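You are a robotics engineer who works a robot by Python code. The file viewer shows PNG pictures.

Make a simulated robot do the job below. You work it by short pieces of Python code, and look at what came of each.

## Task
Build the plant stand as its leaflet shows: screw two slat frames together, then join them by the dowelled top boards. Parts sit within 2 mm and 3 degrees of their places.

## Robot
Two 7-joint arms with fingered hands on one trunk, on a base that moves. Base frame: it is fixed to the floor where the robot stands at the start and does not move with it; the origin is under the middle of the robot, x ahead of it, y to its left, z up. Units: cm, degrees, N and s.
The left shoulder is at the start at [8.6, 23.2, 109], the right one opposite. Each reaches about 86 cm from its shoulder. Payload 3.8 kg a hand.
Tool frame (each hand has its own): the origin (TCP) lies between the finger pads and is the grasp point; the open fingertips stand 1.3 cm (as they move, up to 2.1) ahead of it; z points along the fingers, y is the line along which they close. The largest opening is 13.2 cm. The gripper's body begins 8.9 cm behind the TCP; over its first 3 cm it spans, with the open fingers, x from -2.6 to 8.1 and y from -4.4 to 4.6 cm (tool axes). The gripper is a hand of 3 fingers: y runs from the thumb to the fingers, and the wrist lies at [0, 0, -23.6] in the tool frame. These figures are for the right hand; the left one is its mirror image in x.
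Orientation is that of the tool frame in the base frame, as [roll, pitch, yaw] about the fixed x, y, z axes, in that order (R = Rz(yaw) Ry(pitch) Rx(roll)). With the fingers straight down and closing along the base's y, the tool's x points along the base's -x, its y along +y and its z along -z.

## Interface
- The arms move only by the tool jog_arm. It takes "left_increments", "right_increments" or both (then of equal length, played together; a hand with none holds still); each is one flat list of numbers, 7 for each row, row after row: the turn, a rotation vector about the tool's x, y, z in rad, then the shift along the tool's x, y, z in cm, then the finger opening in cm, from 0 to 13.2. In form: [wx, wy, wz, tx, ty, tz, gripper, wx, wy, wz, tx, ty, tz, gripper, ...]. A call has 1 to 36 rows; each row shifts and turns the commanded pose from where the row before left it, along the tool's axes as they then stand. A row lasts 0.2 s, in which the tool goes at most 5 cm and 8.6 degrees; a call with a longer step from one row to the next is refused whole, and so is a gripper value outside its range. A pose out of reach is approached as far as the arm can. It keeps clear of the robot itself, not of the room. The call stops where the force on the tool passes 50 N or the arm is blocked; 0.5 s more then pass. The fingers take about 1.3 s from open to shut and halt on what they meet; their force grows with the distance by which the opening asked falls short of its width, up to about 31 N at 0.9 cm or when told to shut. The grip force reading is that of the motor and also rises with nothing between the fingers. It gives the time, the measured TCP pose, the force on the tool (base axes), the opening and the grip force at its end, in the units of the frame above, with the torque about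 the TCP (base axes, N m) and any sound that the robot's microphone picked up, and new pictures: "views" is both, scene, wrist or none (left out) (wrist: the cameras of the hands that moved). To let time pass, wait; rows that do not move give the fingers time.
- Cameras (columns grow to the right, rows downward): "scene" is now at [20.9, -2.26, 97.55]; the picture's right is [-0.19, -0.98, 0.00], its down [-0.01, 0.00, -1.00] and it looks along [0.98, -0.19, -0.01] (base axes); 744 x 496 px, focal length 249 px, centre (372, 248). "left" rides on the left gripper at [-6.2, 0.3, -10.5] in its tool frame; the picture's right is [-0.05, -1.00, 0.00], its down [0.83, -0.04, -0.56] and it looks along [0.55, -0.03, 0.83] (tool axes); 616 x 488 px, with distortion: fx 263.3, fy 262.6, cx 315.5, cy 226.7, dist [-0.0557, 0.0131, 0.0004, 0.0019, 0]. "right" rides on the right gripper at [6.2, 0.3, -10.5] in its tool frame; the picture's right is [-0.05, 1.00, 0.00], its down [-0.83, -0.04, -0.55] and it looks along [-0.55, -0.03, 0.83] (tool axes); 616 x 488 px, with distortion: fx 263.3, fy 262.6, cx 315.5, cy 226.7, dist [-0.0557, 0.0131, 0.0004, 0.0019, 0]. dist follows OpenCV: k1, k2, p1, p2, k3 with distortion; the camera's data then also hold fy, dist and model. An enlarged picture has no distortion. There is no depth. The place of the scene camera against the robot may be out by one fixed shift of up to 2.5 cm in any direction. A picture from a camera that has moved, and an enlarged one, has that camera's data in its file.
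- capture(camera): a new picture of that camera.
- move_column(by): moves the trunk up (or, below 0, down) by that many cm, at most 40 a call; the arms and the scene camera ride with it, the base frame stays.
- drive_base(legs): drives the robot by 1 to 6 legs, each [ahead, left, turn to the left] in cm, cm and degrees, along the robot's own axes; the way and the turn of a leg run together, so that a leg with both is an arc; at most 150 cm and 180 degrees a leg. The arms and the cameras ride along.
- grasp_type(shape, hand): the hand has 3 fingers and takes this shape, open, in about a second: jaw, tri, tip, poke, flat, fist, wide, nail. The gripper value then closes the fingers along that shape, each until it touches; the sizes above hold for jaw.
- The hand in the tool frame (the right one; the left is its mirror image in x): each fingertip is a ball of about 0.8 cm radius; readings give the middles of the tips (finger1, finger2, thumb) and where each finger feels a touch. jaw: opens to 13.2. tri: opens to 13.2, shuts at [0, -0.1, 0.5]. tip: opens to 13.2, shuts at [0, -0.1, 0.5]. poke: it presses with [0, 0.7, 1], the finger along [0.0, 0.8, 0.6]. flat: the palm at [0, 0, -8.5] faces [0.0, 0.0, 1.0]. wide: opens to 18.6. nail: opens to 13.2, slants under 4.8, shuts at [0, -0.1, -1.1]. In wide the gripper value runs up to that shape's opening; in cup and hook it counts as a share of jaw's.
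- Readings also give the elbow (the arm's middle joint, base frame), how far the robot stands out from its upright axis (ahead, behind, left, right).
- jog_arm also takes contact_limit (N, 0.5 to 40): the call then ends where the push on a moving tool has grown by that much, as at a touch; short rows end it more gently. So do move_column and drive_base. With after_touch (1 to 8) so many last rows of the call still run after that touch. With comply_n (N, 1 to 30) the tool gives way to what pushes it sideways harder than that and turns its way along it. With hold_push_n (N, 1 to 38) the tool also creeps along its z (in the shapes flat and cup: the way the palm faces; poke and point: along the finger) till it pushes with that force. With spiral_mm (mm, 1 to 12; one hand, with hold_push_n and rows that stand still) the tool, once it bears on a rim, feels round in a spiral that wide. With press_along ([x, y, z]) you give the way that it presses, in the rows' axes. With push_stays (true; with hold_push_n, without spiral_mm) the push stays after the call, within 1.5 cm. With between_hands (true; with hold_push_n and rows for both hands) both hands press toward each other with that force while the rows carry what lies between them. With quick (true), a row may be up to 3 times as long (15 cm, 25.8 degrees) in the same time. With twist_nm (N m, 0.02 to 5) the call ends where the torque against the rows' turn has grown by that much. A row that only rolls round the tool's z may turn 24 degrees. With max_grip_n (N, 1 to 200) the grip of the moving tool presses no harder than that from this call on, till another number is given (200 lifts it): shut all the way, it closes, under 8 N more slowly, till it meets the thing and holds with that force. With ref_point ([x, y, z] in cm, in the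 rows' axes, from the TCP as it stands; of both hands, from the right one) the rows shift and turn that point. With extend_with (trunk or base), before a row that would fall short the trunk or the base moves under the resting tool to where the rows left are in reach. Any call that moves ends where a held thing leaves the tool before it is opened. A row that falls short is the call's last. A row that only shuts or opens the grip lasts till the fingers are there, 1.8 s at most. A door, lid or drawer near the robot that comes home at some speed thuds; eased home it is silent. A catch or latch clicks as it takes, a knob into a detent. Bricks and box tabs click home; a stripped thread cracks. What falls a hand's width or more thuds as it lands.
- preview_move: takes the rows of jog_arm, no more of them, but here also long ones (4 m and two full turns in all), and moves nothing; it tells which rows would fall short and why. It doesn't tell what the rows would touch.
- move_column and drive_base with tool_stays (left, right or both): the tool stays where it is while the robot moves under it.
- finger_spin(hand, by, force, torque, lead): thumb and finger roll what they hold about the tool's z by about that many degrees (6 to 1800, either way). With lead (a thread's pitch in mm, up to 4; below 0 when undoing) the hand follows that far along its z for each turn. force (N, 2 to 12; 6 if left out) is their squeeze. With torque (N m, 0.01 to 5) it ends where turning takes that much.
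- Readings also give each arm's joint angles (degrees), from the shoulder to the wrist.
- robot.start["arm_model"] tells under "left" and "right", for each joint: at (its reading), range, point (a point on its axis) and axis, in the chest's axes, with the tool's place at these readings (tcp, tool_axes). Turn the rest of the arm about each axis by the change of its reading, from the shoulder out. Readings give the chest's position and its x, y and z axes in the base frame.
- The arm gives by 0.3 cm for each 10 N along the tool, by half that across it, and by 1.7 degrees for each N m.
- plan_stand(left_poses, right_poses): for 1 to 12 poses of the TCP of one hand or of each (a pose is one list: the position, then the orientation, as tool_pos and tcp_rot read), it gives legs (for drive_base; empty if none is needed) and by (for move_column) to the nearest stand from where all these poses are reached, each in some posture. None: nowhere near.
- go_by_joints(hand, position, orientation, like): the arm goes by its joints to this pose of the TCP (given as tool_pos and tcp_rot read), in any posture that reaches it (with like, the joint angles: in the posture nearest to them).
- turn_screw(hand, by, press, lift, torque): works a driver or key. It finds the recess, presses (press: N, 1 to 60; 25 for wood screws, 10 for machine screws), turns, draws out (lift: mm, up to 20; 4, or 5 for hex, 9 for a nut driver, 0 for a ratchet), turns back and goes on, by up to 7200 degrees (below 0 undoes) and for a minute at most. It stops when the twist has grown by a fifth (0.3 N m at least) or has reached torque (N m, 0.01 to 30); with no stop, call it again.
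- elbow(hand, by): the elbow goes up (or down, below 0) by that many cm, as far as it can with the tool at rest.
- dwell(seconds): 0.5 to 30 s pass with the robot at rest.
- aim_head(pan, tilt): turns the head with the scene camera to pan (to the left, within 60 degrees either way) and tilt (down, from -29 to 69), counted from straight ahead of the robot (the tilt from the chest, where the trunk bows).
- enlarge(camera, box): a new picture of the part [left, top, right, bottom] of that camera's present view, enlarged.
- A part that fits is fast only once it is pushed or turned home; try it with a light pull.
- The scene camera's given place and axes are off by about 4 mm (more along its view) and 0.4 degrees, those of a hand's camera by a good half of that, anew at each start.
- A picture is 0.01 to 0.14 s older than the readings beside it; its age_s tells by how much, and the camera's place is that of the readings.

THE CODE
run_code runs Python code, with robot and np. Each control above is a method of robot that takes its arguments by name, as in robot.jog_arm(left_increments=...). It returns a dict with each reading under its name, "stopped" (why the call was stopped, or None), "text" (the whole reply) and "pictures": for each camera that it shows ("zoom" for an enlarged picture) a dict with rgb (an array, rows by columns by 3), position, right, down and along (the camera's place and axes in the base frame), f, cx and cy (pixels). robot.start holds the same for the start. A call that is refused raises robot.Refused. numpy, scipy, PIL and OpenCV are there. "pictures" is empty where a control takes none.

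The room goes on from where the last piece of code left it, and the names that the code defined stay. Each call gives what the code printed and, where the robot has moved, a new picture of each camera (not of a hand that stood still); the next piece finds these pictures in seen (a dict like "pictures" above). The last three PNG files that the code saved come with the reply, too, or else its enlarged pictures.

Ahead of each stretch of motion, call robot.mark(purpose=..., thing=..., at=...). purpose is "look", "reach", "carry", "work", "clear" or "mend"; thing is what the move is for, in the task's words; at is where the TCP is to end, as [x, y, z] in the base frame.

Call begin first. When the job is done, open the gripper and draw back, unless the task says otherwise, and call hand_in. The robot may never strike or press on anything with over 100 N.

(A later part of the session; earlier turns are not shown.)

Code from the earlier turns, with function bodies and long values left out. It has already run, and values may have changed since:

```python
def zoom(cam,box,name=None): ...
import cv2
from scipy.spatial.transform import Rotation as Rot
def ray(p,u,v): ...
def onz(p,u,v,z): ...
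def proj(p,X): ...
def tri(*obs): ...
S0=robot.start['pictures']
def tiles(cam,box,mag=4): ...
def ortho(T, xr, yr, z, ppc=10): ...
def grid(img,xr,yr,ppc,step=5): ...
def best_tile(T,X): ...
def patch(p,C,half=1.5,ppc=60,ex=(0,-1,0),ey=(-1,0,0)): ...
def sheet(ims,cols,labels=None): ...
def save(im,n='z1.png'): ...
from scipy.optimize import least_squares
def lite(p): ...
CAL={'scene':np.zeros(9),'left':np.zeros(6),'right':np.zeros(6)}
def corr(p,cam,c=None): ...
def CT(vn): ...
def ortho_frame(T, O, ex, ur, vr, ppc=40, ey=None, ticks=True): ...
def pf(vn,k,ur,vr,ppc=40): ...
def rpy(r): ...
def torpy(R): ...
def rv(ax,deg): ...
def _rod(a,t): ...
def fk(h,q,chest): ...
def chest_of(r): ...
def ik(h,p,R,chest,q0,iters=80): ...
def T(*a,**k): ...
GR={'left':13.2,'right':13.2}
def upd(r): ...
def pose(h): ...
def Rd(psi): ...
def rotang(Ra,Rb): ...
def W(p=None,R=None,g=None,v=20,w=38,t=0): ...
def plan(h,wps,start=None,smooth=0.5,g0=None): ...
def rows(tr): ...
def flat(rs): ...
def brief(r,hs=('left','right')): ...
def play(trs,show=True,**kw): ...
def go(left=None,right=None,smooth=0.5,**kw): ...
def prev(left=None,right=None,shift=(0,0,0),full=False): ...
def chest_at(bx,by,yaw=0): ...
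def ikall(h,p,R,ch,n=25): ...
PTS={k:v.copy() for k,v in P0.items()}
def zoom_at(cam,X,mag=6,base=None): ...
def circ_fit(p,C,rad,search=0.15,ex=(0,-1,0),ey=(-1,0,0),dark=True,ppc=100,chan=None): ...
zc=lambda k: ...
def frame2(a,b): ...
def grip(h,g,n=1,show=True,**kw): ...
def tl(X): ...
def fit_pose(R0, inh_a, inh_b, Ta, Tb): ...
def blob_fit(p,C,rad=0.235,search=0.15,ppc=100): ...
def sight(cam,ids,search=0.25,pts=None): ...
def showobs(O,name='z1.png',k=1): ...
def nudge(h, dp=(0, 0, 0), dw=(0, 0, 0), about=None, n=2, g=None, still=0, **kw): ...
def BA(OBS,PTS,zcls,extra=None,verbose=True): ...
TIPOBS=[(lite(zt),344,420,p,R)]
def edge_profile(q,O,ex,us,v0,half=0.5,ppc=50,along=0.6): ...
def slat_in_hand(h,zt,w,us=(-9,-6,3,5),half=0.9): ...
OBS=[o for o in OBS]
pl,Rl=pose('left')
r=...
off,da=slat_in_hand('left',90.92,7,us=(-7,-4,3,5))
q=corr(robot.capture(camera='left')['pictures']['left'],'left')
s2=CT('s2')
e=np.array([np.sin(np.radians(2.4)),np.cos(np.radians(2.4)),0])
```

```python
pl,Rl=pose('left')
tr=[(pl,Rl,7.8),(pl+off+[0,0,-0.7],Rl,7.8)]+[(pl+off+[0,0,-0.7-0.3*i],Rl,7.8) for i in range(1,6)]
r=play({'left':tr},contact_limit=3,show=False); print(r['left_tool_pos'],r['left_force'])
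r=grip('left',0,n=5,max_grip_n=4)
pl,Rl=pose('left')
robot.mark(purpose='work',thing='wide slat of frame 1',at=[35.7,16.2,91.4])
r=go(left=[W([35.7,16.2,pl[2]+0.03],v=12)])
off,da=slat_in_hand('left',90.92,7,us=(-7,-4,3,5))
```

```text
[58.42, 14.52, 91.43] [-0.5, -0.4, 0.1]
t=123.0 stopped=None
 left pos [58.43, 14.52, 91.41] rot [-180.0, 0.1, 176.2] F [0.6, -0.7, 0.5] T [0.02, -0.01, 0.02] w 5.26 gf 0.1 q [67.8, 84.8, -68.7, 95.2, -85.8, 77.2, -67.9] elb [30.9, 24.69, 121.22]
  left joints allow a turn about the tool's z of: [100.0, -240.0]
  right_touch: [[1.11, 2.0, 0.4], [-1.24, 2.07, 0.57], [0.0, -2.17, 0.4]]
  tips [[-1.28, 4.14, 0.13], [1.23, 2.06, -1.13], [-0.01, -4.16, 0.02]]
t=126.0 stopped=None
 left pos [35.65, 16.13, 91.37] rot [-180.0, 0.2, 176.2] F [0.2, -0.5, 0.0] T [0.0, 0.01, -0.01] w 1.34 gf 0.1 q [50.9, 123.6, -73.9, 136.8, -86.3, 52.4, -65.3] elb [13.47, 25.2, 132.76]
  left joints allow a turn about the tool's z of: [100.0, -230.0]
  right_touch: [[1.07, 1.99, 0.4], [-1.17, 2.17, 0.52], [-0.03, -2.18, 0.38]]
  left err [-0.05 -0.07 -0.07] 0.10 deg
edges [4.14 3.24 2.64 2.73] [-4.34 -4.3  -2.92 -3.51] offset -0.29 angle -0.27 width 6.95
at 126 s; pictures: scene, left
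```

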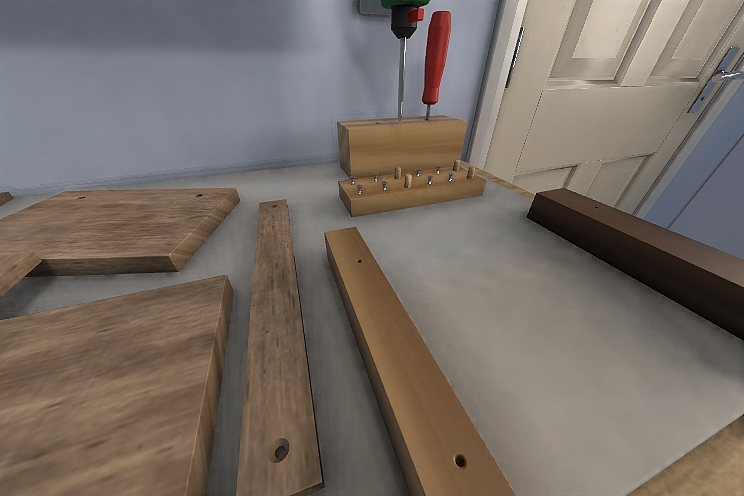

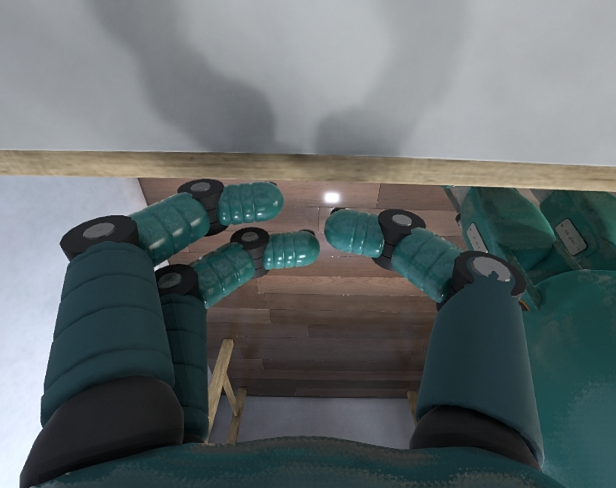

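```python
robot.mark(purpose='mend',thing='wide slat of frame 1',at=[58.4,14.6,91.4])
r=go(left=[W([40,16,96],g=13.2,v=8)],show=False,max_grip_n=200)
r=upd(robot.grasp_type(shape='jaw',hand='left')); GR['left']=13.2
r=go(left=[W([56,14.7,96],g=7.9,v=16),W([58.4,14.6,95],v=10),W([58.4,14.6,93.0],v=5)]); print(r['left_fingertips'])
off,da=slat_in_hand('left',90.92,7,us=(-7,-4,3,5))
```

```text
t=131.6 stopped=None
 left pos [58.53, 14.56, 92.94] rot [-180.0, 0.1, 176.2] F [0.1, 0.6, -0.1] T [-0.01, 0.01, 0.02] w 7.77 gf 0.1 q [66.7, 85.2, -64.2, 95.5, -85.8, 80.5, -67.8] elb [30.59, 24.96, 121.11]
  left joints allow a turn about the tool's z of: [100.0, -240.0]
  right_touch: [[1.1, 2.09, 0.35], [-1.18, 2.09, 0.52], [0.01, -2.19, 0.38]]
  left err [ 0.13 -0.04 -0.06] 0.00 deg
[[-1.26, 4.69, 0.62], [1.14, 4.68, 0.56], [0.03, -4.86, 0.36]]
edges [3.34 3.36 3.4  3.42] [-3.64 -3.64 -3.6  -3.6 ] offset -0.12 angle 0.29 width 7.00
at 132 s; pictures: scene, left
```

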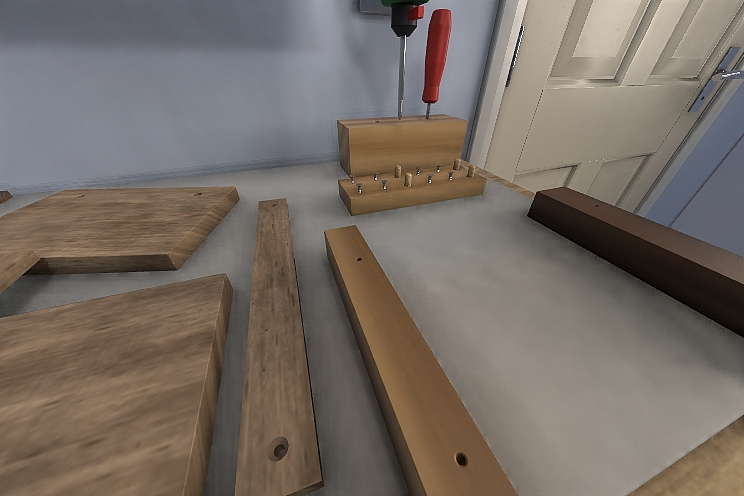

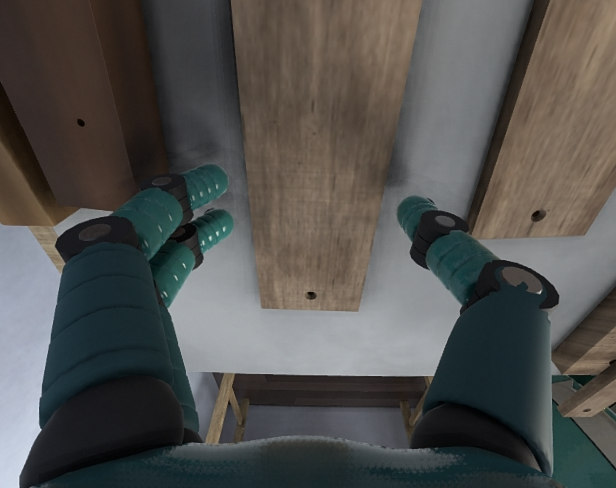

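```python
pl,Rl=pose('left')
tr=[(pl,Rl,7.9),(pl+off+[0,0,-0.7],Rl,7.9)]+[(pl+off+[0,0,-0.7-0.3*i],Rl,7.9) for i in range(1,6)]
r=play({'left':tr},contact_limit=3,show=False)
r=nudge('left',[0,0,-0.08],n=1,show=False); print(r['left_tool_pos'],r['left_force'])
r=grip('left',0,n=6,max_grip_n=4)
if 6.3<r['left_grip_width']<7.1 and r['left_grasp_force']>2:
    pl,Rl=pose('left')
    robot.mark(purpose='work',thing='wide slat of frame 1',at=[35.7,16.1,91.4])
    r=go(left=[W([35.7,16.1,pl[2]],v=12)])
    off,da=slat_in_hand('left',90.92,7,us=(-7,-4,3,5))
```

```text
[58.44, 14.35, 91.45] [0.9, -1.1, 2.2]
t=136.1 stopped=None
 left pos [58.36, 14.38, 91.44] rot [179.9, 0.1, 176.1] F [-0.6, -0.4, 2.0] T [0.14, 0.0, 0.01] w 6.65 gf 4.0 q [65.4, 84.5, -64.7, 95.8, -87.0, 78.9, -67.2] elb [30.77, 24.81, 120.71]
  left joints allow a turn about the tool's z of: [100.0, -240.0]
  left_touch: [[-1.09, 3.79, 0.92], [1.16, 3.76, 0.96], [-0.04, -3.47, 0.6]]
  right_touch: [[1.15, 1.97, 0.36], [-1.2, 2.06, 0.5], [0.01, -2.19, 0.47]]
  tips [[-1.19, 4.18, 0.52], [1.19, 4.22, 0.54], [-0.04, -4.26, 0.34]]
t=139.0 stopped=None
 left pos [35.81, 16.08, 91.27] rot [-180.0, 0.1, 176.2] F [0.7, -0.9, 1.2] T [-0.01, -0.04, -0.01] w 6.63 gf 4.0 q [47.4, 124.0, -70.3, 137.0, -85.7, 51.5, -65.0] elb [13.54, 24.75, 133.15]
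  left joints allow a turn about the tool's z of: [100.0, -230.0]
  left_touch: [[-1.16, 3.5, 0.53], [1.09, 3.43, 0.64], [0.01, -3.43, 0.69]]
  right_touch: [[1.07, 2.06, 0.37], [-1.21, 2.06, 0.45], [0.0, -2.23, 0.38]]
  left err [ 0.11 -0.02 -0.17] 0.14 deg
edges [3.26 3.3  3.6  3.68] [-3.2  -3.3  -3.52 -3.58] offset 0.03 angle 0.15 width 6.86
at 139 s; pictures: scene, left
```

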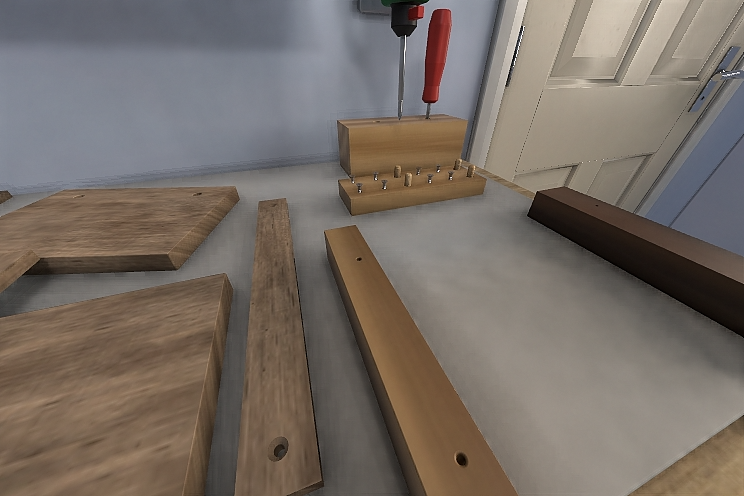

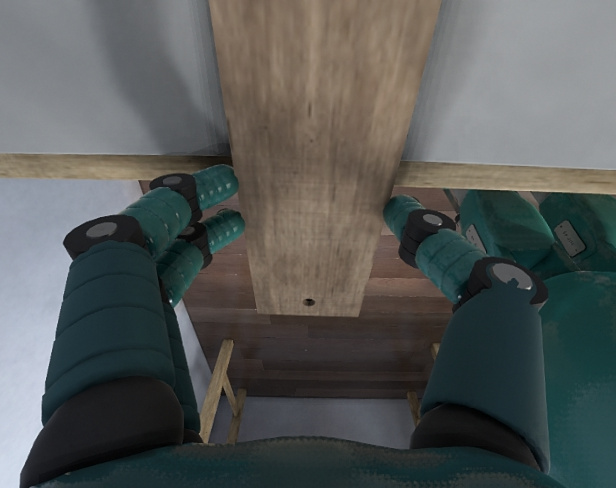

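```python
r=nudge('left',[0,0,0.2],n=1,still=1,show=False)
r=grip('left',7.7,show=False)
pl,Rl=pose('left'); print(pl,r['left_grip_width'])
r=nudge('left',[0,0,90.93-pl[2]],n=2,still=1,show=False)
off,da=slat_in_hand('left',90.92,7,us=(-7,-4,3,5))
r=grip('left',0,n=4,max_grip_n=18)
off,da=slat_in_hand('left',90.92,7,us=(-7,-4,3,5))
```

```text
[35.83 16.01 91.52] 7.68
edges [3.6  4.   3.66 3.66] [-3.32 -3.32 -3.3  -3.28] offset 0.21 angle -0.13 width 7.03
t=142.7 stopped=None
 left pos [35.72, 16.02, 90.87] rot [-180.0, 0.0, 176.2] F [-0.2, 0.1, -0.6] T [0.02, 0.01, 0.0] w 6.39 gf 18.2 q [47.0, 123.6, -70.5, 136.9, -86.4, 51.1, -64.6] elb [13.7, 24.96, 132.72]
  left joints allow a turn about the tool's z of: [100.0, -230.0]
  left_touch: [[-1.17, 3.52, 0.53], [1.19, 3.48, 0.5], [0.02, -3.62, 0.44]]
  right_touch: [[1.13, 2.01, 0.39], [-1.19, 2.16, 0.52], [0.09, -2.21, 0.44]]
  tips [[-1.17, 3.99, 0.5], [1.23, 4.02, 0.47], [-0.01, -4.12, 0.42]]
edges [3.68 4.02 3.7  3.7 ] [-3.28 -2.86 -3.26 -3.28] offset 0.29 angle -0.65 width 6.95
at 143 s; pictures: scene, left
```

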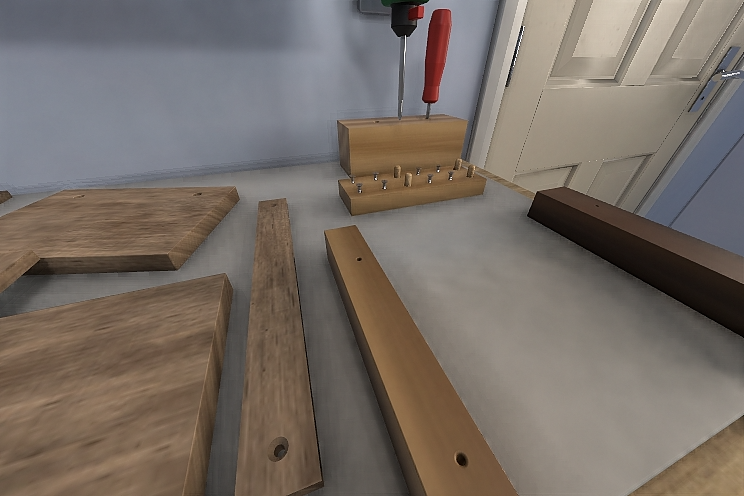

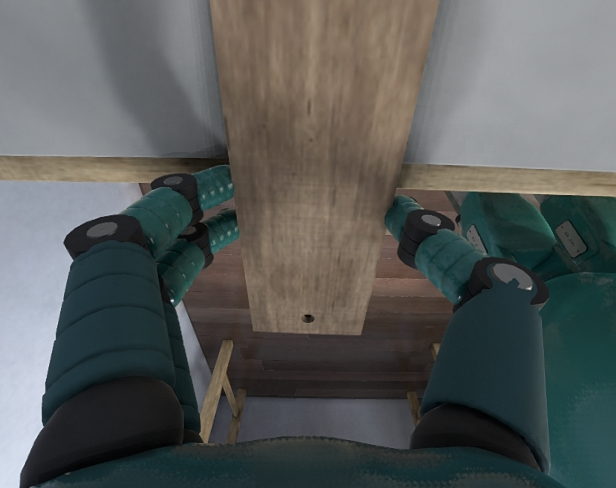

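```python
pl,Rl=pose('left')
Ob=sight('left',['W2a'],0.6,pts={'W2a':pl+Rl@np.array([7.7,0.2,0])*[1,1,0]+[0,0,90.92-pl[2]]}); WH=Rl.T@(Ob[0]['X']-pl); print('hole in hand',WH)
robot.mark(purpose='carry',thing='wide slat of frame 1',at=[37.9,-44.2,93.95])
r=go(left=[W(pl+[0,0,2],v=5),W([46,10,98],Rd(160),v=12)])
if not r['stopped'] and r['left_grip_width']>6:
    r=upd(robot.drive_base(legs=[[-7.0,0,0.2]])); brief(r); print(r['robot x, y, heading'])
```

```text
hole in hand [ 7.3   0.17 -0.05]
t=146.9 stopped=None
 left pos [46.02, 10.06, 98.22] rot [179.8, 0.1, 160.1] F [0.1, 0.0, -1.0] T [0.02, 0.05, 0.0] w 6.39 gf 18.1 q [61.1, 104.4, -55.5, 127.1, -79.5, 78.5, -69.5] elb [22.03, 26.87, 127.02]
  left joints allow a turn about the tool's z of: [100.0, -240.0]
  left_touch: [[-1.24, 3.48, 0.5], [1.12, 3.54, 0.52], [0.03, -3.49, 0.39]]
  right_touch: [[1.12, 1.96, 0.4], [-1.15, 2.04, 0.47], [0.0, -2.15, 0.4]]
  left err [0.02 0.06 0.22] 0.25 deg
t=148.5 stopped=None
 left pos [38.88, 10.17, 98.02] rot [179.9, 0.1, 160.3] F [-0.6, -0.1, -0.9] T [0.03, 0.04, 0.02] w 6.39 gf 18.8 q [61.0, 104.4, -55.5, 127.1, -79.5, 78.4, -69.5] elb [14.3, 26.61, 126.89]
 right pos [63.46, -49.66, 113.37] rot [-180.0, -0.2, -176.5] F [0.0, -0.1, -3.5] T [0.01, 0.01, 0.0] w 3.71 gf 31.3 q [104.8, 50.5, -70.1, 61.4, -80.9, 105.2, 121.7] elb [38.22, -63.88, 128.93]
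  left_touch: [[-1.23, 3.5, 0.56], [1.22, 3.45, 0.5], [0.03, -3.47, 0.41]]
  right_touch: [[1.14, 1.97, 0.38], [-1.19, 2.12, 0.46], [-0.02, -2.22, 0.37]]
[6.95, -28.06, 0.2]
at 149 s; pictures: scene, right, left, 429_zoom.png
```

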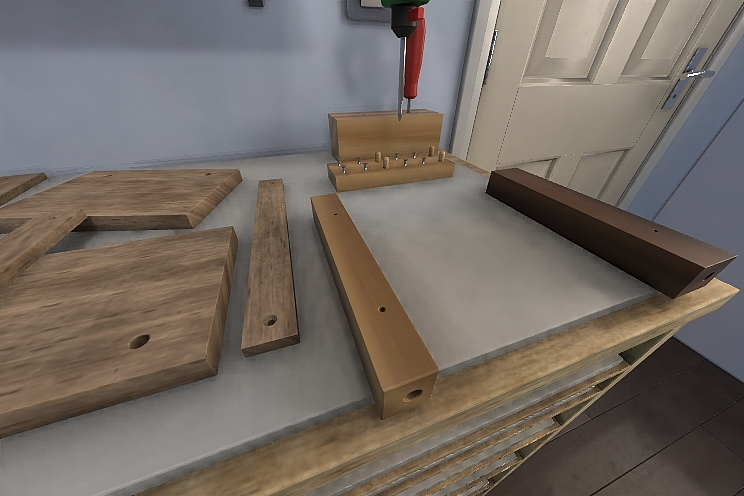

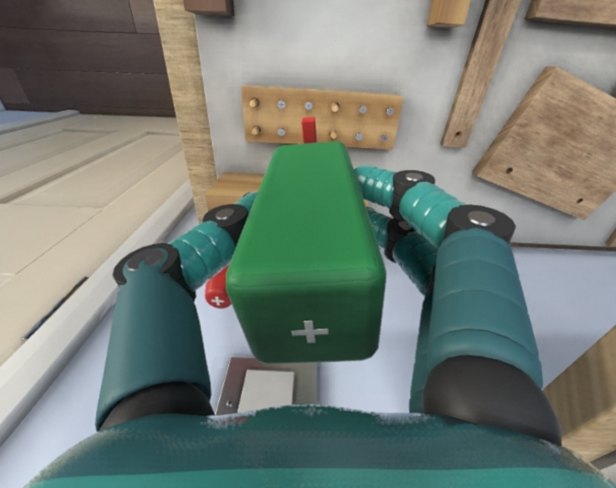

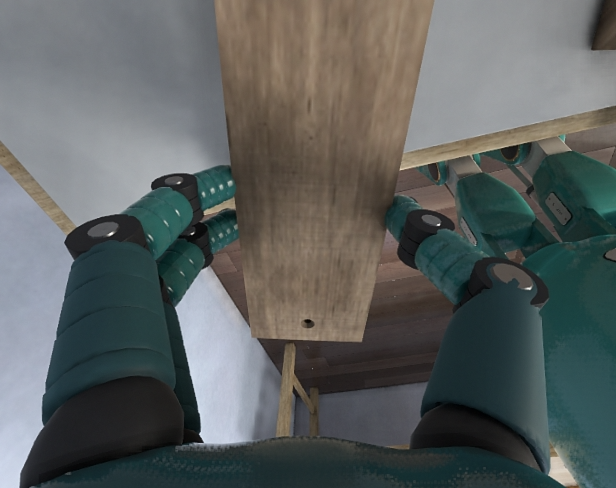

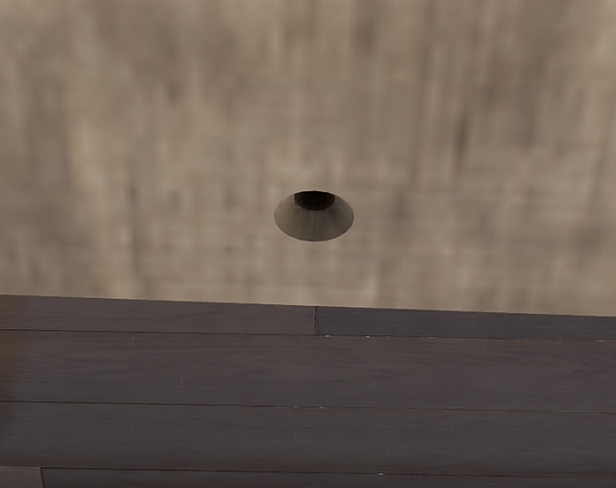

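```python
Oa=sight('scene',['L1t','L1f','D1t','D1f','N1a','N1b','B1b'],0.25); showobs(Oa,'z2.png'); OBS+=Oa
REF={o['id']:o['X'] for o in Oa}
p,R=pose('right'); TIP=np.array([0.02,-0.09,15.66])
z=zoom_at('scene',p+R@TIP); save(z['rgb'],'z1.png'); zt=corr(z,'scene'); print(proj(zt,p+R@TIP))
exs,eys,angS=frame2(REF['D1t'],REF['L1t']); print(angS,np.linalg.norm(REF['L1t']-REF['D1t']))
Rs=Rd(angS)@rv([0,1,0],0); ps=REF['L1t']-7.3*exs; print(ps)
wp=[W([45,-10,98.5],Rd(120)),W([44,-38,97.5],Rd(92)),W([ps[0],ps[1],96],Rs,v=10),W([ps[0],ps[1],94])]
prev(left=wp);
```

```text
0 L1t s42 0.02 -0.00 | 1 L1f s42 -0.01 0.01 | 2 D1t s42 0.01 0.01 | 3 D1f s42 0.00 0.02 | 4 N1a s42 0.01 -0.00 | 5 N1b s42 -0.03 -0.00 | 6 B1b s42 -0.01 -0.01
[[371.8  247.99]]
87.97266855363081 23.66035543881522
[ 38.03 -43.64  93.01]
every row is in reach
left fingertips at the last pose, as now bent (base frame): [[42.0, -45.0, 93.5], [42.1, -42.6, 93.5], [34.0, -43.5, 93.6]]
at 149 s; pictures: scene, z2.png, z1.png
```

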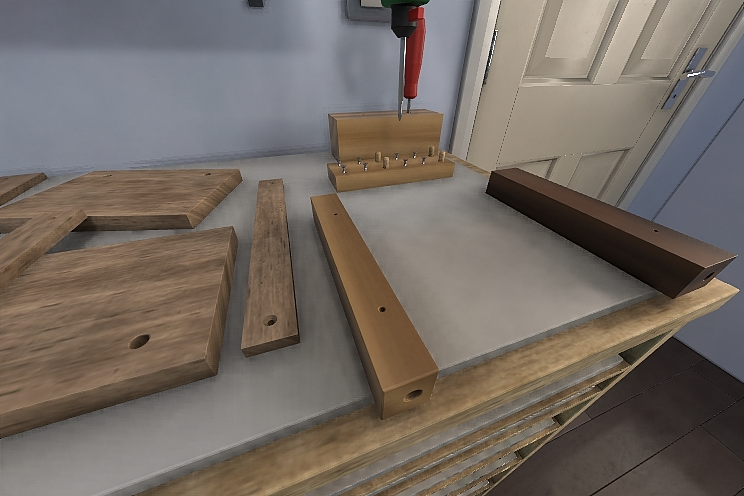

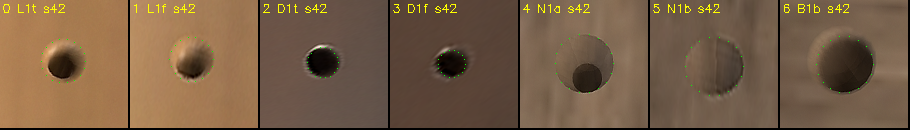

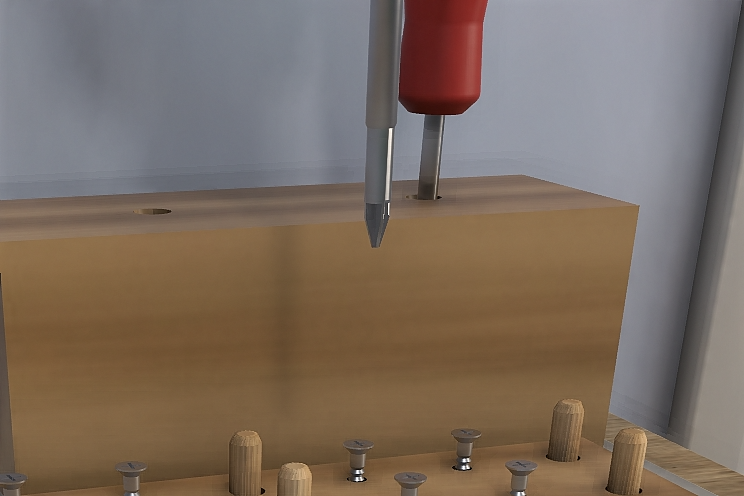

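```python
TIPOBS.append((lite(zt),375,247,p,R))
Rs=Rd(angS)@rv([0,1,0],-2.0); print((Rs@np.array([-16.3,0,0]))[2])
r=go(left=[W([45,-10,98.5],Rd(120)),W([44,-38,97.5],Rd(92)),W([ps[0],ps[1],96.5],Rs,v=10),W([ps[0],ps[1],95.4],v=5)])
```

```text
0.5688617962507658
t=153.1 stopped=None
 left pos [38.12, -43.7, 95.29] rot [-179.8, 2.0, 88.2] F [0.1, 0.4, -1.0] T [0.02, 0.01, 0.02] w 6.38 gf 18.2 q [94.8, 7.8, -69.3, 90.3, -95.6, 92.3, -81.7] elb [40.67, -12.97, 116.97]
  left joints allow a turn about the tool's z of: [90.0, -260.0]
  left_touch: [[-1.19, 3.5, 0.52], [1.2, 3.44, 0.53], [-0.02, -3.5, 0.35]]
  right_touch: [[1.11, 1.96, 0.47], [-1.19, 2.1, 0.52], [-0.04, -2.24, 0.45]]
  left err [ 0.09 -0.06 -0.11] 0.30 deg
at 153 s; pictures: scene, left
```

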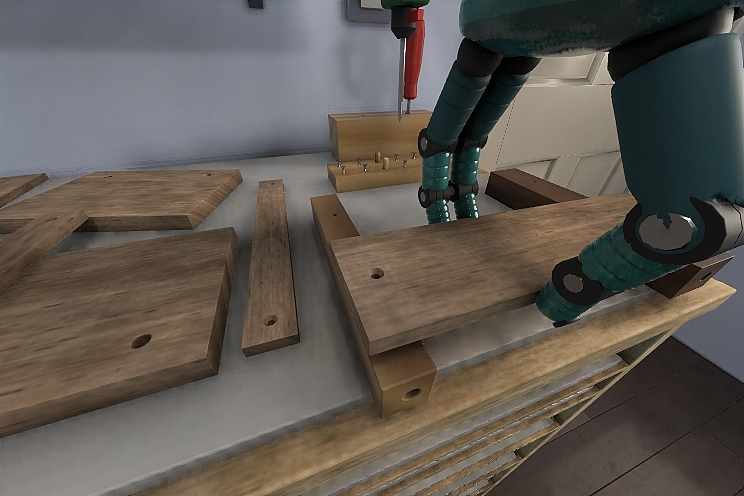

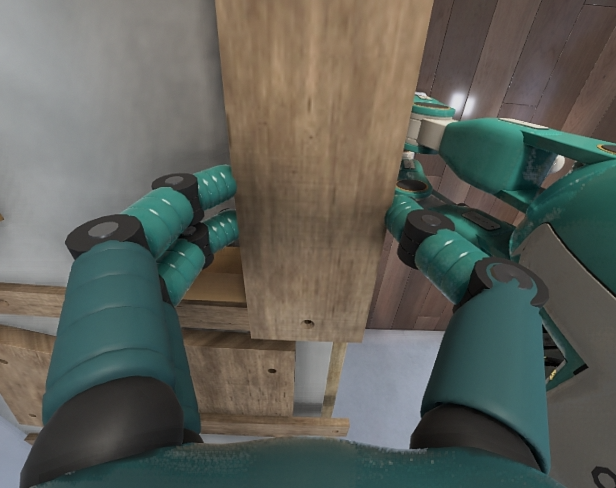

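```python
def box_edges(lo,hi):
    lo=np.array(lo,float);hi=np.array(hi,float);E=[]
    for a in range(3):
        b,c=[i for i in range(3) if i!=a]
        for sb in(0,1):
            for sc in(0,1):
                p=lo.copy();p[b]=(lo,hi)[sb][b];p[c]=(lo,hi)[sc][c];q=p.copy();q[a]=hi[a]
                n1=np.zeros(3);n1[b]=2*sb-1;n2=np.zeros(3);n2[c]=2*sc-1;E.append((p,q,n1,n2))
    return E
def hits_box(o,X,lo,hi,eps=0.06):
    d=X-o
    with np.errstate(divide='ignore',invalid='ignore'):
        t1=(np.array(lo)+eps-o)/d;t2=(np.array(hi)-eps-o)/d
    tn=np.minimum(t1,t2).max(1);tf=np.maximum(t1,t2).min(1); return (tn<tf)&(tn<1)&(tf>0)
def grab(cam,pts,mag=3,pad=12):
    base=robot.capture(camera=cam)['pictures'][cam]; q=corr(base,cam); pts=np.array(pts); pts=pts[(pts-q['position'])@q['along']>1]
    uv=proj(q,pts); w,h=(744,496) if cam=='scene' else (616,488); uv=uv[(uv[:,0]>0)&(uv[:,0]<w)&(uv[:,1]>0)&(uv[:,1]<h)]
    T=[];tw,th=w/mag,h/mag
    while len(uv):
        u0,v0=uv[np.argmin(uv[:,0]+0.01*uv[:,1])]; near=uv[(uv[:,0]<u0+tw-2*pad)&(np.abs(uv[:,1]-v0)<th-2*pad)]
        vv=max(near[:,1].min(),v0-(th-2*pad)); x=min(max(u0-pad,0),w-tw); y=min(max(vv-pad,0),h-th)
        T.append(zoom(cam,[float(x),float(y),float(x+tw),float(y+th)]))
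        ins=(uv[:,0]>=x)&(uv[:,0]<=x+tw-(pad if x+tw<w-1 else 0))&(uv[:,1]>=y)&(uv[:,1]<=y+th-(pad if y+th<h-1 else 0))
        ins|=(uv[:,0]==u0)&(uv[:,1]==v0); uv=uv[~ins]
    return dict(cam=cam,T=T,base=base)
def model_pts(boxes,p,R,step=1.5):
    o=[]
    for lo,hi in boxes:
        for a,b,_,_ in box_edges(lo,hi): o+=list(np.linspace(a,b,int(np.linalg.norm(b-a)/step)+2))
    return np.array(o)@R.T+p
def edge_meas(view,boxes,p,R,rng_,dc=np.zeros(6),step=0.5,occ=(),only_sil=False):
    cam=view['cam'];c=CAL[cam].copy();c[:6]+=dc; M=[]
    Q=[corr(t,cam,c) for t in view['T']]; o=Q[0]['position']; ol=R.T@(o-p)
    for t in view['T']:
        if 'f32' not in t: t['f32']=cv2.GaussianBlur(t['rgb'].astype(np.float32),(0,0),0.8)
    for bi,(lo,hi) in enumerate(boxes):
        for a,b,n1,n2 in box_edges(lo,hi):
            v1,v2=(ol-a)@n1>0,(ol-a)@n2>0
            if not(v1 or v2) or (only_sil and v1 and v2): continue
            L=np.linalg.norm(b-a); n=max(int(L/step),1); e=(b-a)/L
            S=a+np.outer((np.arange(n)+.5)/n*(L-0.4)+0.2,e); ok=np.ones(n,bool)
            for bj,(l2,h2) in enumerate(list(boxes)+list(occ)):
                if bj!=bi: ok&=~hits_box(ol,S,l2,h2)
            ew=R@e
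            for s in S[ok]:
                X=R@s+p; d=X-o; dist=np.linalg.norm(d); nn=np.cross(d,ew); sn=np.linalg.norm(nn)/dist
                if sn<0.15: continue
                nn/=np.linalg.norm(nn); q,m=best_tile(Q,X)
                if q is None or m<8: continue
                t=view['T'][[id(k) for k in Q].index(id(q))]
                px=dist/q['f']*((d@q['along'])/dist); bs=np.arange(-rng_,rng_+1e-6,px*0.7); bs=np.concatenate([[bs[0]-4*px],bs,[bs[-1]+4*px]])
                G=X+bs[None,:,None]*nn+np.linspace(-0.18,0.18,7)[:,None,None]*ew
                uv=proj(q,G.reshape(-1,3)).astype(np.float32).reshape(7,-1,2); h,w=q['rgb'].shape[:2]
                if uv.min()<0 or uv[...,0].max()>w-1 or uv[...,1].max()>h-1: continue
                pr=cv2.remap(t['f32'],uv[...,0],uv[...,1],cv2.INTER_LINEAR).mean(0)
                if ((pr[:,1]-pr[:,0])>12).any(): continue   # teal finger or robot
                lp=np.log(pr[1:-1]+12); lum=lp.mean(1); ch=lp[:,0]-lp[:,2]
                if len(lum)<5: continue
                g=np.hypot(np.gradient(lum),2.5*np.gradient(ch)); i=g[1:-1].argmax()+1
                if g[i]<0.02 or g[i]<g[i-1] or g[i]<g[i+1]: continue
                den=g[i-1]-2*g[i]+g[i+1]; off=bs[1:-1][i]+(0.5*(g[i-1]-g[i+1])/den*px*0.7 if den<0 else 0)
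                Xm=X+off*nn; Rc=np.stack([q['right'],q['down'],q['along']],1); dcam=Rc.T@(Xm-o); 
                M.append((s,e,dcam/np.linalg.norm(dcam),dist,min(1,g[i]/0.05)*(0.6 if v1 and v2 else 1)))
    return M
def fit_part(views,boxes,p,R,prior=(1,1,1,5,5,5),marks=(),holes=(),ranges=(0.5,0.25,0.12),occ=(),only_sil=False,draw=None,vs=None):
    p0,R0=p.copy(),R.copy(); x=np.zeros(6+6*len(views))
    sv=np.concatenate([([.015]*3+[.02]*3 if v['cam']=='scene' else [.09]*3+[.12]*3) if vs is None else vs for v in views])
    def camof(i,x):
        v=views[i];c=CAL[v['cam']].copy();c[:6]+=x[6+6*i:12+6*i];q=corr(lite0(v['T'][0]),v['cam'],c);return q['position'],np.stack([q['right'],q['down'],q['along']],1)
    def PR(x): return p0+x[:3],Rot.from_rotvec(np.radians(x[3:6])).as_matrix()@R0
    def camdir(o):
        q=o['p'];return np.stack([q['right'],q['down'],q['along']],1).T@ray(q,*o['uv'])[1]
    for rg in ranges:
        p,R=PR(x); MM=[edge_meas(v,boxes,p,R,rg,x[6+6*i:12+6*i],occ=occ,only_sil=only_sil) for i,v in enumerate(views)]
        A=[[np.array([m[k] for m in M]) for k in range(5)] if M else None for M in MM]
        def res(x,raw=False):
            p,R=PR(x);r=[];C=[camof(i,x) for i in range(len(views))]
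            for (o,Rc),a in zip(C,A):
                if a is None: r.append(np.zeros(0)); continue
                nn=np.cross(a[2]@Rc.T,a[1]@R.T);nn/=np.linalg.norm(nn,axis=1)[:,None]; e=((a[0]@R.T+p-o)*nn).sum(1)
                r.append(e if raw else e*a[4]/(0.02+0.0008*a[3]))
            if raw: return r
            for i,ob,X in marks:
                o,Rc=C[i];d=Rc@camdir(ob);v=X-o;r.append((v-(v@d)*d)/(0.01+0.0004*np.linalg.norm(v)))
            for i,ob,Xl in holes:
                o,Rc=C[i];d=Rc@camdir(ob);v=R@np.array(Xl)+p-o;r.append((v-(v@d)*d)/(0.01+0.0004*np.linalg.norm(v)))
            return np.concatenate(r)
        def full(x):
            r=res(x); r=np.sign(r)*np.sqrt(np.log1p((r/1.5)**2))*1.5
            return np.concatenate([r,x[:6]/np.array(prior),x[6:]/sv])
        s=least_squares(full,x,x_scale=0.1); x=s.x
    p,R=PR(x); raw=res(x,True); sd=np.sqrt(np.diag(np.linalg.inv(s.jac.T@s.jac)))[:6]
    print('fit n',[len(r) for r in raw],'mad',[round(float(np.median(np.abs(r))),3) if len(r) else None for r in raw],'sd',sd,'view corr',x[6:].reshape(-1,6).round(2).tolist())
    if draw:
        ims=[]
        for i,v in enumerate(views):
            c=CAL[v['cam']].copy();c[:6]+=x[6+6*i:12+6*i];q=corr(v['base'],v['cam'],c);im=v['base']['rgb'].copy()
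            if A[i] is not None:
                for (u,w),e in zip(proj(q,A[i][0]@R.T+p),raw[i]): cv2.circle(im,(int(round(u)),int(round(w))),1,(0,255,0) if abs(e)<0.05 else (255,0,0),-1)
            ims.append(im)
        save(sheet(ims,len(ims)),draw)
    return p,R
def lite0(p): return {k:v for k,v in p.items() if k not in('rgb','f32')}
WBOX=[((-1.55,-3.5,-0.92),(25.15,3.5,0))]; NBOX=[((-1.55,-1.55,-0.92),(25.15,1.55,0))]
pl,Rl=pose('left'); p0=pl+Rl@np.array([7.3,0,-0.05])-[0,0,0.25]*0 if False else pl+Rl@np.array([7.3,0,-0.3]); R0=rv([0,0,1],angS+180)
Vs=[grab('scene',model_pts(WBOX,p0,R0),2.5),grab('left',model_pts(WBOX,p0,R0),2)]
mk=sight('left',['B1b'],0.4)+sight('scene',['N1a','L1f','D1f'],0.2)
pS,RS_=fit_part(Vs,WBOX,p0,R0,marks=[(1,mk[0],PTS['B1b'])]+[(0,o,REF[o['id']]) for o in mk[1:]],draw='z1.png')
print(pS,pS+RS_@[23.6,0,0],torpy(RS_)); print(REF['L1t'],REF['D1t'])
```

```text
fit n [102, 64] mad [0.005, 0.003] sd [0.02 0.01 0.02 0.06 0.18 0.07] view corr [[-0.01, -0.0, -0.0, 0.0, -0.0, -0.0], [-0.07, -0.06, -0.0, -0.13, -0.02, -0.05]]
[ 38.42 -36.28  95.62] [ 37.69 -59.86  94.8 ] [ -0.66   2.   -91.78]
[ 38.29 -36.35  93.01] [ 37.45 -59.99  93.01]
at 153 s; pictures: z1.png
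```

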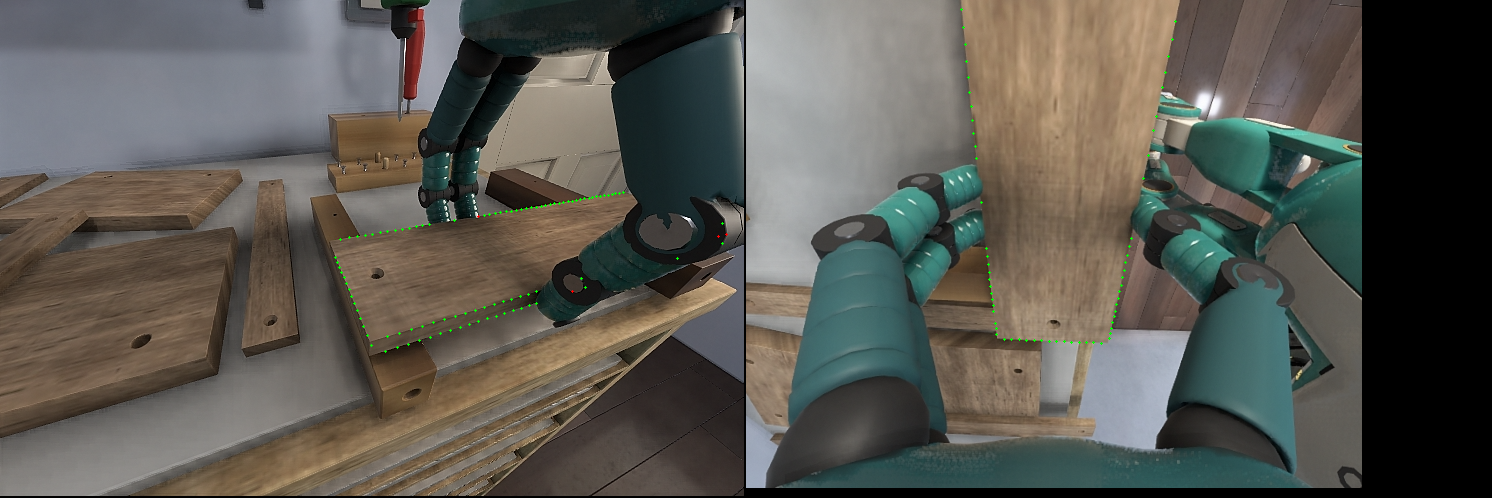

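```python
def move_part(h,pm,Rm,pt,Rt,n=3,still=2,**kw):
    Q=Rt@Rm.T
    return nudge(h,pt-pm,np.degrees(Rot.from_matrix(Q).as_rotvec()),about=pm,n=n,still=still,**kw)
Rt=rv([0,0,1],angS+180); pt=REF['D1t']+23.61*exs; pt[2]=93.93
r=move_part('left',pS,RS_,pt+[0,0,0.2],Rt,n=4)
def meas_slat(box,p0,R0,cams=('scene','left'),sc_marks=('N1a','L1f','D1f'),hand_marks=('B1b',),draw=None,ranges=(0.4,0.2,0.1)):
    Vs=[grab(c,model_pts(box,p0,R0),2.5 if c=='scene' else 2) for c in cams]; mk=[]
    for i,c in enumerate(cams):
        for o in sight(c,sc_marks if c=='scene' else hand_marks,0.2 if c=='scene' else 0.4): mk.append((i,o,REF.get(o['id'],PTS[o['id']])))
    p,R=fit_part(Vs,box,p0,R0,marks=mk,draw=draw,ranges=ranges)
    print('err a',p-p0,'err b',p+R@[23.6,0,0]-p0-R0@[23.6,0,0],'rpy',torpy(R)); return p,R
pS,RS_=meas_slat(WBOX,pt+[0,0,0.2],Rt)
```

```text
t=154.4 stopped=None
 left pos [37.87, -43.8, 94.12] rot [179.1, 3.8, 87.6] F [-0.2, -0.6, -1.0] T [0.04, -0.02, -0.01] w 6.38 gf 18.1 q [93.2, 8.5, -70.4, 92.6, -98.0, 89.9, -81.1] elb [40.77, -12.59, 116.25]
  left joints allow a turn about the tool's z of: [90.0, -260.0]
  left_touch: [[-1.22, 3.51, 0.56], [1.17, 3.56, 0.49], [-0.05, -3.48, 0.36]]
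  right_touch: [[1.05, 2.03, 0.5], [-1.25, 2.02, 0.48], [0.0, -2.19, 0.39]]
  left err [-0.08  0.02  0.07] 0.55 deg
fit n [101, 61] mad [0.005, 0.004] sd [0.02 0.01 0.02 0.07 0.19 0.06] view corr [[-0.0, -0.01, 0.0, 0.0, -0.0, -0.0], [-0.04, 0.04, 0.08, -0.22, -0.05, -0.01]]
err a [-0.02  0.02  0.07] err b [-0.15  0.03  0.02] rpy [  0.38   0.12 -92.35]
at 154 s; pictures: scene, left, 468_zoom.png, 469_zoom.png, 471_zoom.png
```

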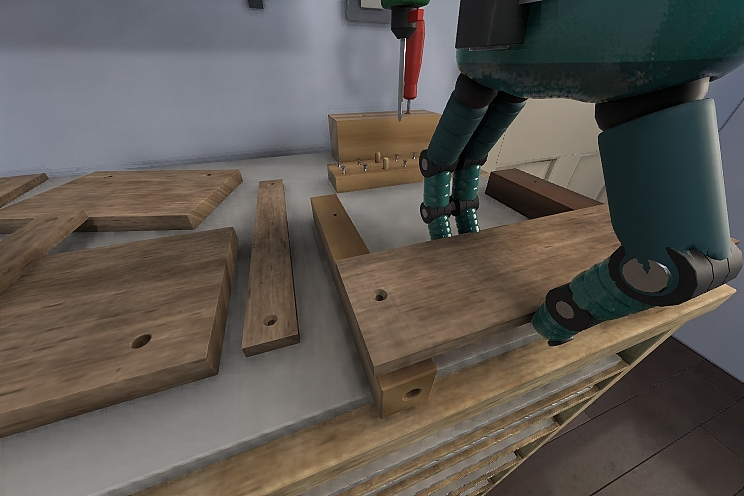

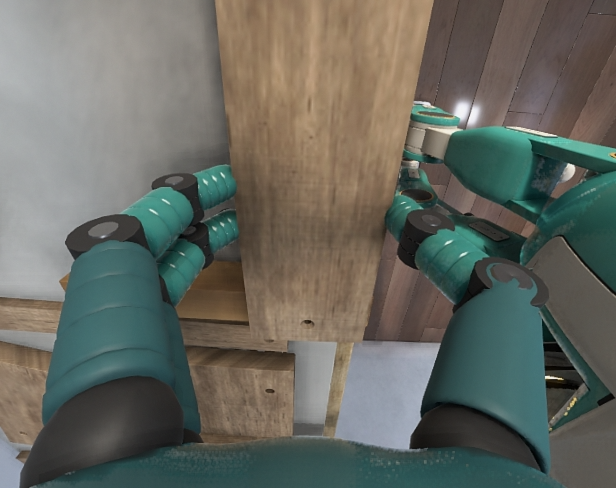

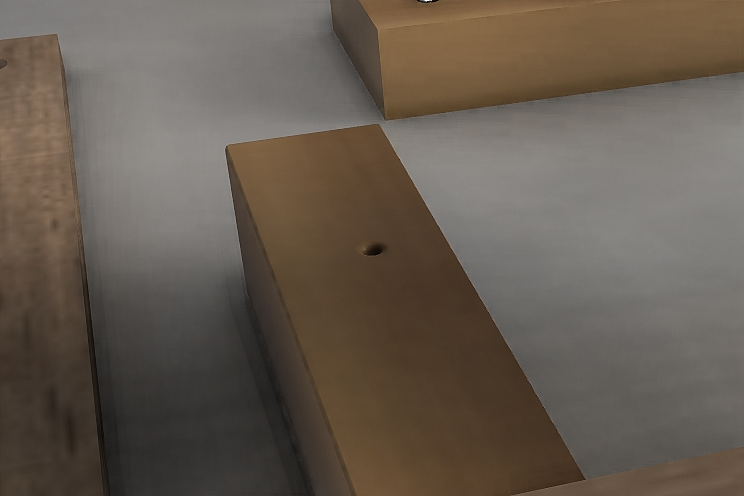

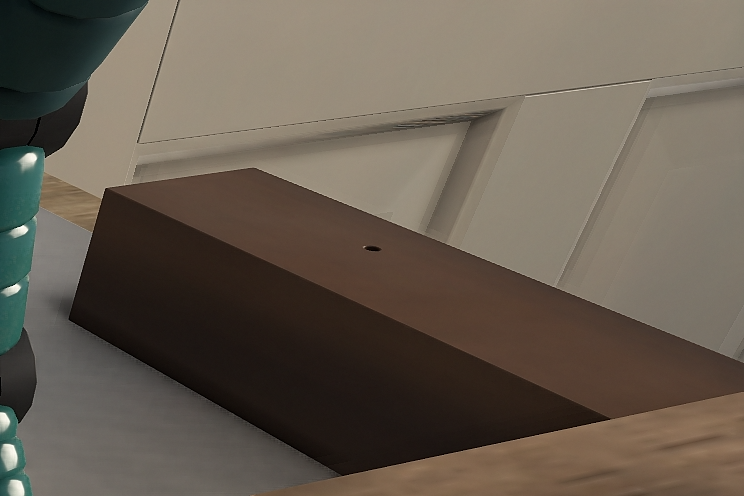

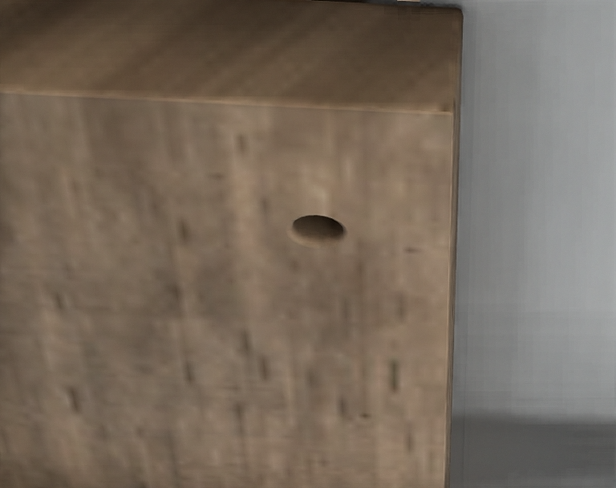

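```python
def quiet(): save(np.zeros((8,8,3),np.uint8),'q.png')
r=move_part('left',pS,RS_,pt+[0,0,0.0],Rt,n=3)
pS,RS_=meas_slat(WBOX,pt,Rt); quiet()
```

```text
t=155.5 stopped=None
 left pos [38.0, -43.75, 93.88] rot [179.7, 4.0, 88.0] F [0.2, -0.1, -0.4] T [0.07, 0.0, -0.05] w 6.38 gf 17.9 q [92.8, 8.4, -70.4, 92.1, -97.8, 89.7, -81.1] elb [40.67, -12.18, 116.17]
  left joints allow a turn about the tool's z of: [90.0, -260.0]
  left_touch: [[-1.2, 3.49, 0.52], [1.18, 3.53, 0.42], [-0.04, -3.47, 0.39]]
  right_touch: [[1.06, 1.98, 0.53], [-1.19, 2.06, 0.44], [-0.05, -2.21, 0.48]]
  left err [0.07 0.07 0.02] 0.23 deg
fit n [106, 62] mad [0.006, 0.004] sd [0.02 0.01 0.02 0.07 0.19 0.06] view corr [[-0.01, -0.01, -0.0, 0.0, -0.0, -0.0], [0.04, -0.03, 0.11, -0.13, 0.01, -0.06]]
err a [-0.06 -0.01  0.04] err b [ 0.03 -0.01  0.03] rpy [ -0.35   0.04 -91.8 ]
at 156 s; pictures: scene, q.png
```

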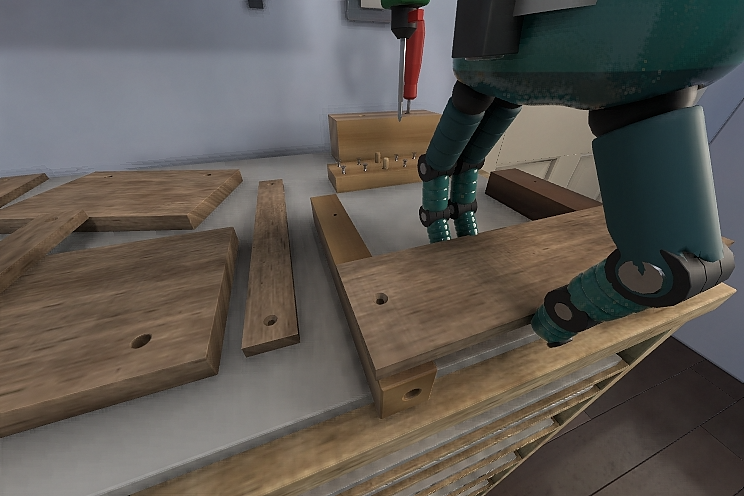

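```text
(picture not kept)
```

```python
def hold_down(h,F,n=4,**kw):
    p,R=pose(h); r=upd(robot.jog_arm(**{h+'_increments':[0,0,0,0,0,0,GR[h]]*n},hold_push_n=F,push_stays=True,press_along=(R.T@[0,0,-1.]).round(4).tolist(),**kw)); brief(r,(h,)); return r
robot.mark(purpose='work',thing='wide slat of frame 1',at=[38,-43.8,93.85])
hold_down('left',8)
S=PTS['Sf4']; Rr=Rd(270); pr=S+[0,0,1.0]-Rr@TIP
robot.mark(purpose='reach',thing='screw 1',at=pr.round(1).tolist())
r=go(right=[W(pr+[0,0,2],Rr,w=40),W(pr,v=5)]); brief(r,('left',))
p,R=pose('right'); z=zoom_at('scene',p+R@TIP); save(z['rgb'],'z1.png'); zt=corr(z,'scene'); print(proj(zt,p+R@TIP),proj(zt,S))
```

```text
t=156.6 stopped=None
 left pos [38.06, -43.85, 93.8] rot [179.6, 4.2, 88.0] F [-0.8, 0.9, 8.4] T [0.05, -0.02, 0.01] w 6.37 gf 17.8 q [92.7, 8.4, -70.5, 92.0, -98.0, 89.4, -81.2] elb [40.76, -12.07, 115.98]
  left joints allow a turn about the tool's z of: [90.0, -260.0]
  left_still pressing with: 8
  left_touch: [[-1.17, 3.49, 0.47], [1.23, 3.47, 0.46], [0.03, -3.5, 0.4]]
  right_touch: [[1.08, 1.92, 0.52], [-1.18, 2.16, 0.54], [0.02, -2.18, 0.43]]
t=160.2 stopped=None
 right pos [61.62, -53.32, 109.66] rot [-179.9, -0.3, -90.1] F [0.3, 0.3, -3.9] T [-0.02, -0.02, -0.01] w 3.71 gf 31.3 q [97.1, 57.6, -66.3, 72.0, -83.2, 103.0, 36.9] elb [36.49, -68.65, 126.27]
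  right joints allow a turn about the tool's z of: [130.0, -200.0]
  left_still pressing with: 8
  left_touch: [[-1.22, 3.47, 0.57], [1.14, 3.53, 0.46], [0.05, -3.48, 0.42]]
  right_touch: [[1.06, 1.95, 0.49], [-1.23, 2.11, 0.56], [-0.04, -2.22, 0.43]]
  right err [-0.07  0.01 -0.02] 0.33 deg
t=160.2 stopped=None
 left pos [38.09, -43.88, 93.79] rot [179.7, 4.2, 88.0] F [0.6, 0.2, 6.7] T [0.05, 0.07, 0.02] w 6.37 gf 18.5 q [92.8, 8.4, -70.5, 91.9, -97.9, 89.5, -81.2] elb [40.76, -12.07, 115.98]
  right joints allow a turn about the tool's z of: [130.0, -200.0]
  left_still pressing with: 8
  left_touch: [[-1.22, 3.47, 0.57], [1.14, 3.53, 0.46], [0.05, -3.48, 0.42]]
  right_touch: [[1.06, 1.95, 0.49], [-1.23, 2.11, 0.56], [-0.04, -2.22, 0.43]]
[[372.02 247.9 ]] [[363.59 289.54]]
at 160 s; pictures: scene, right, z1.png
```

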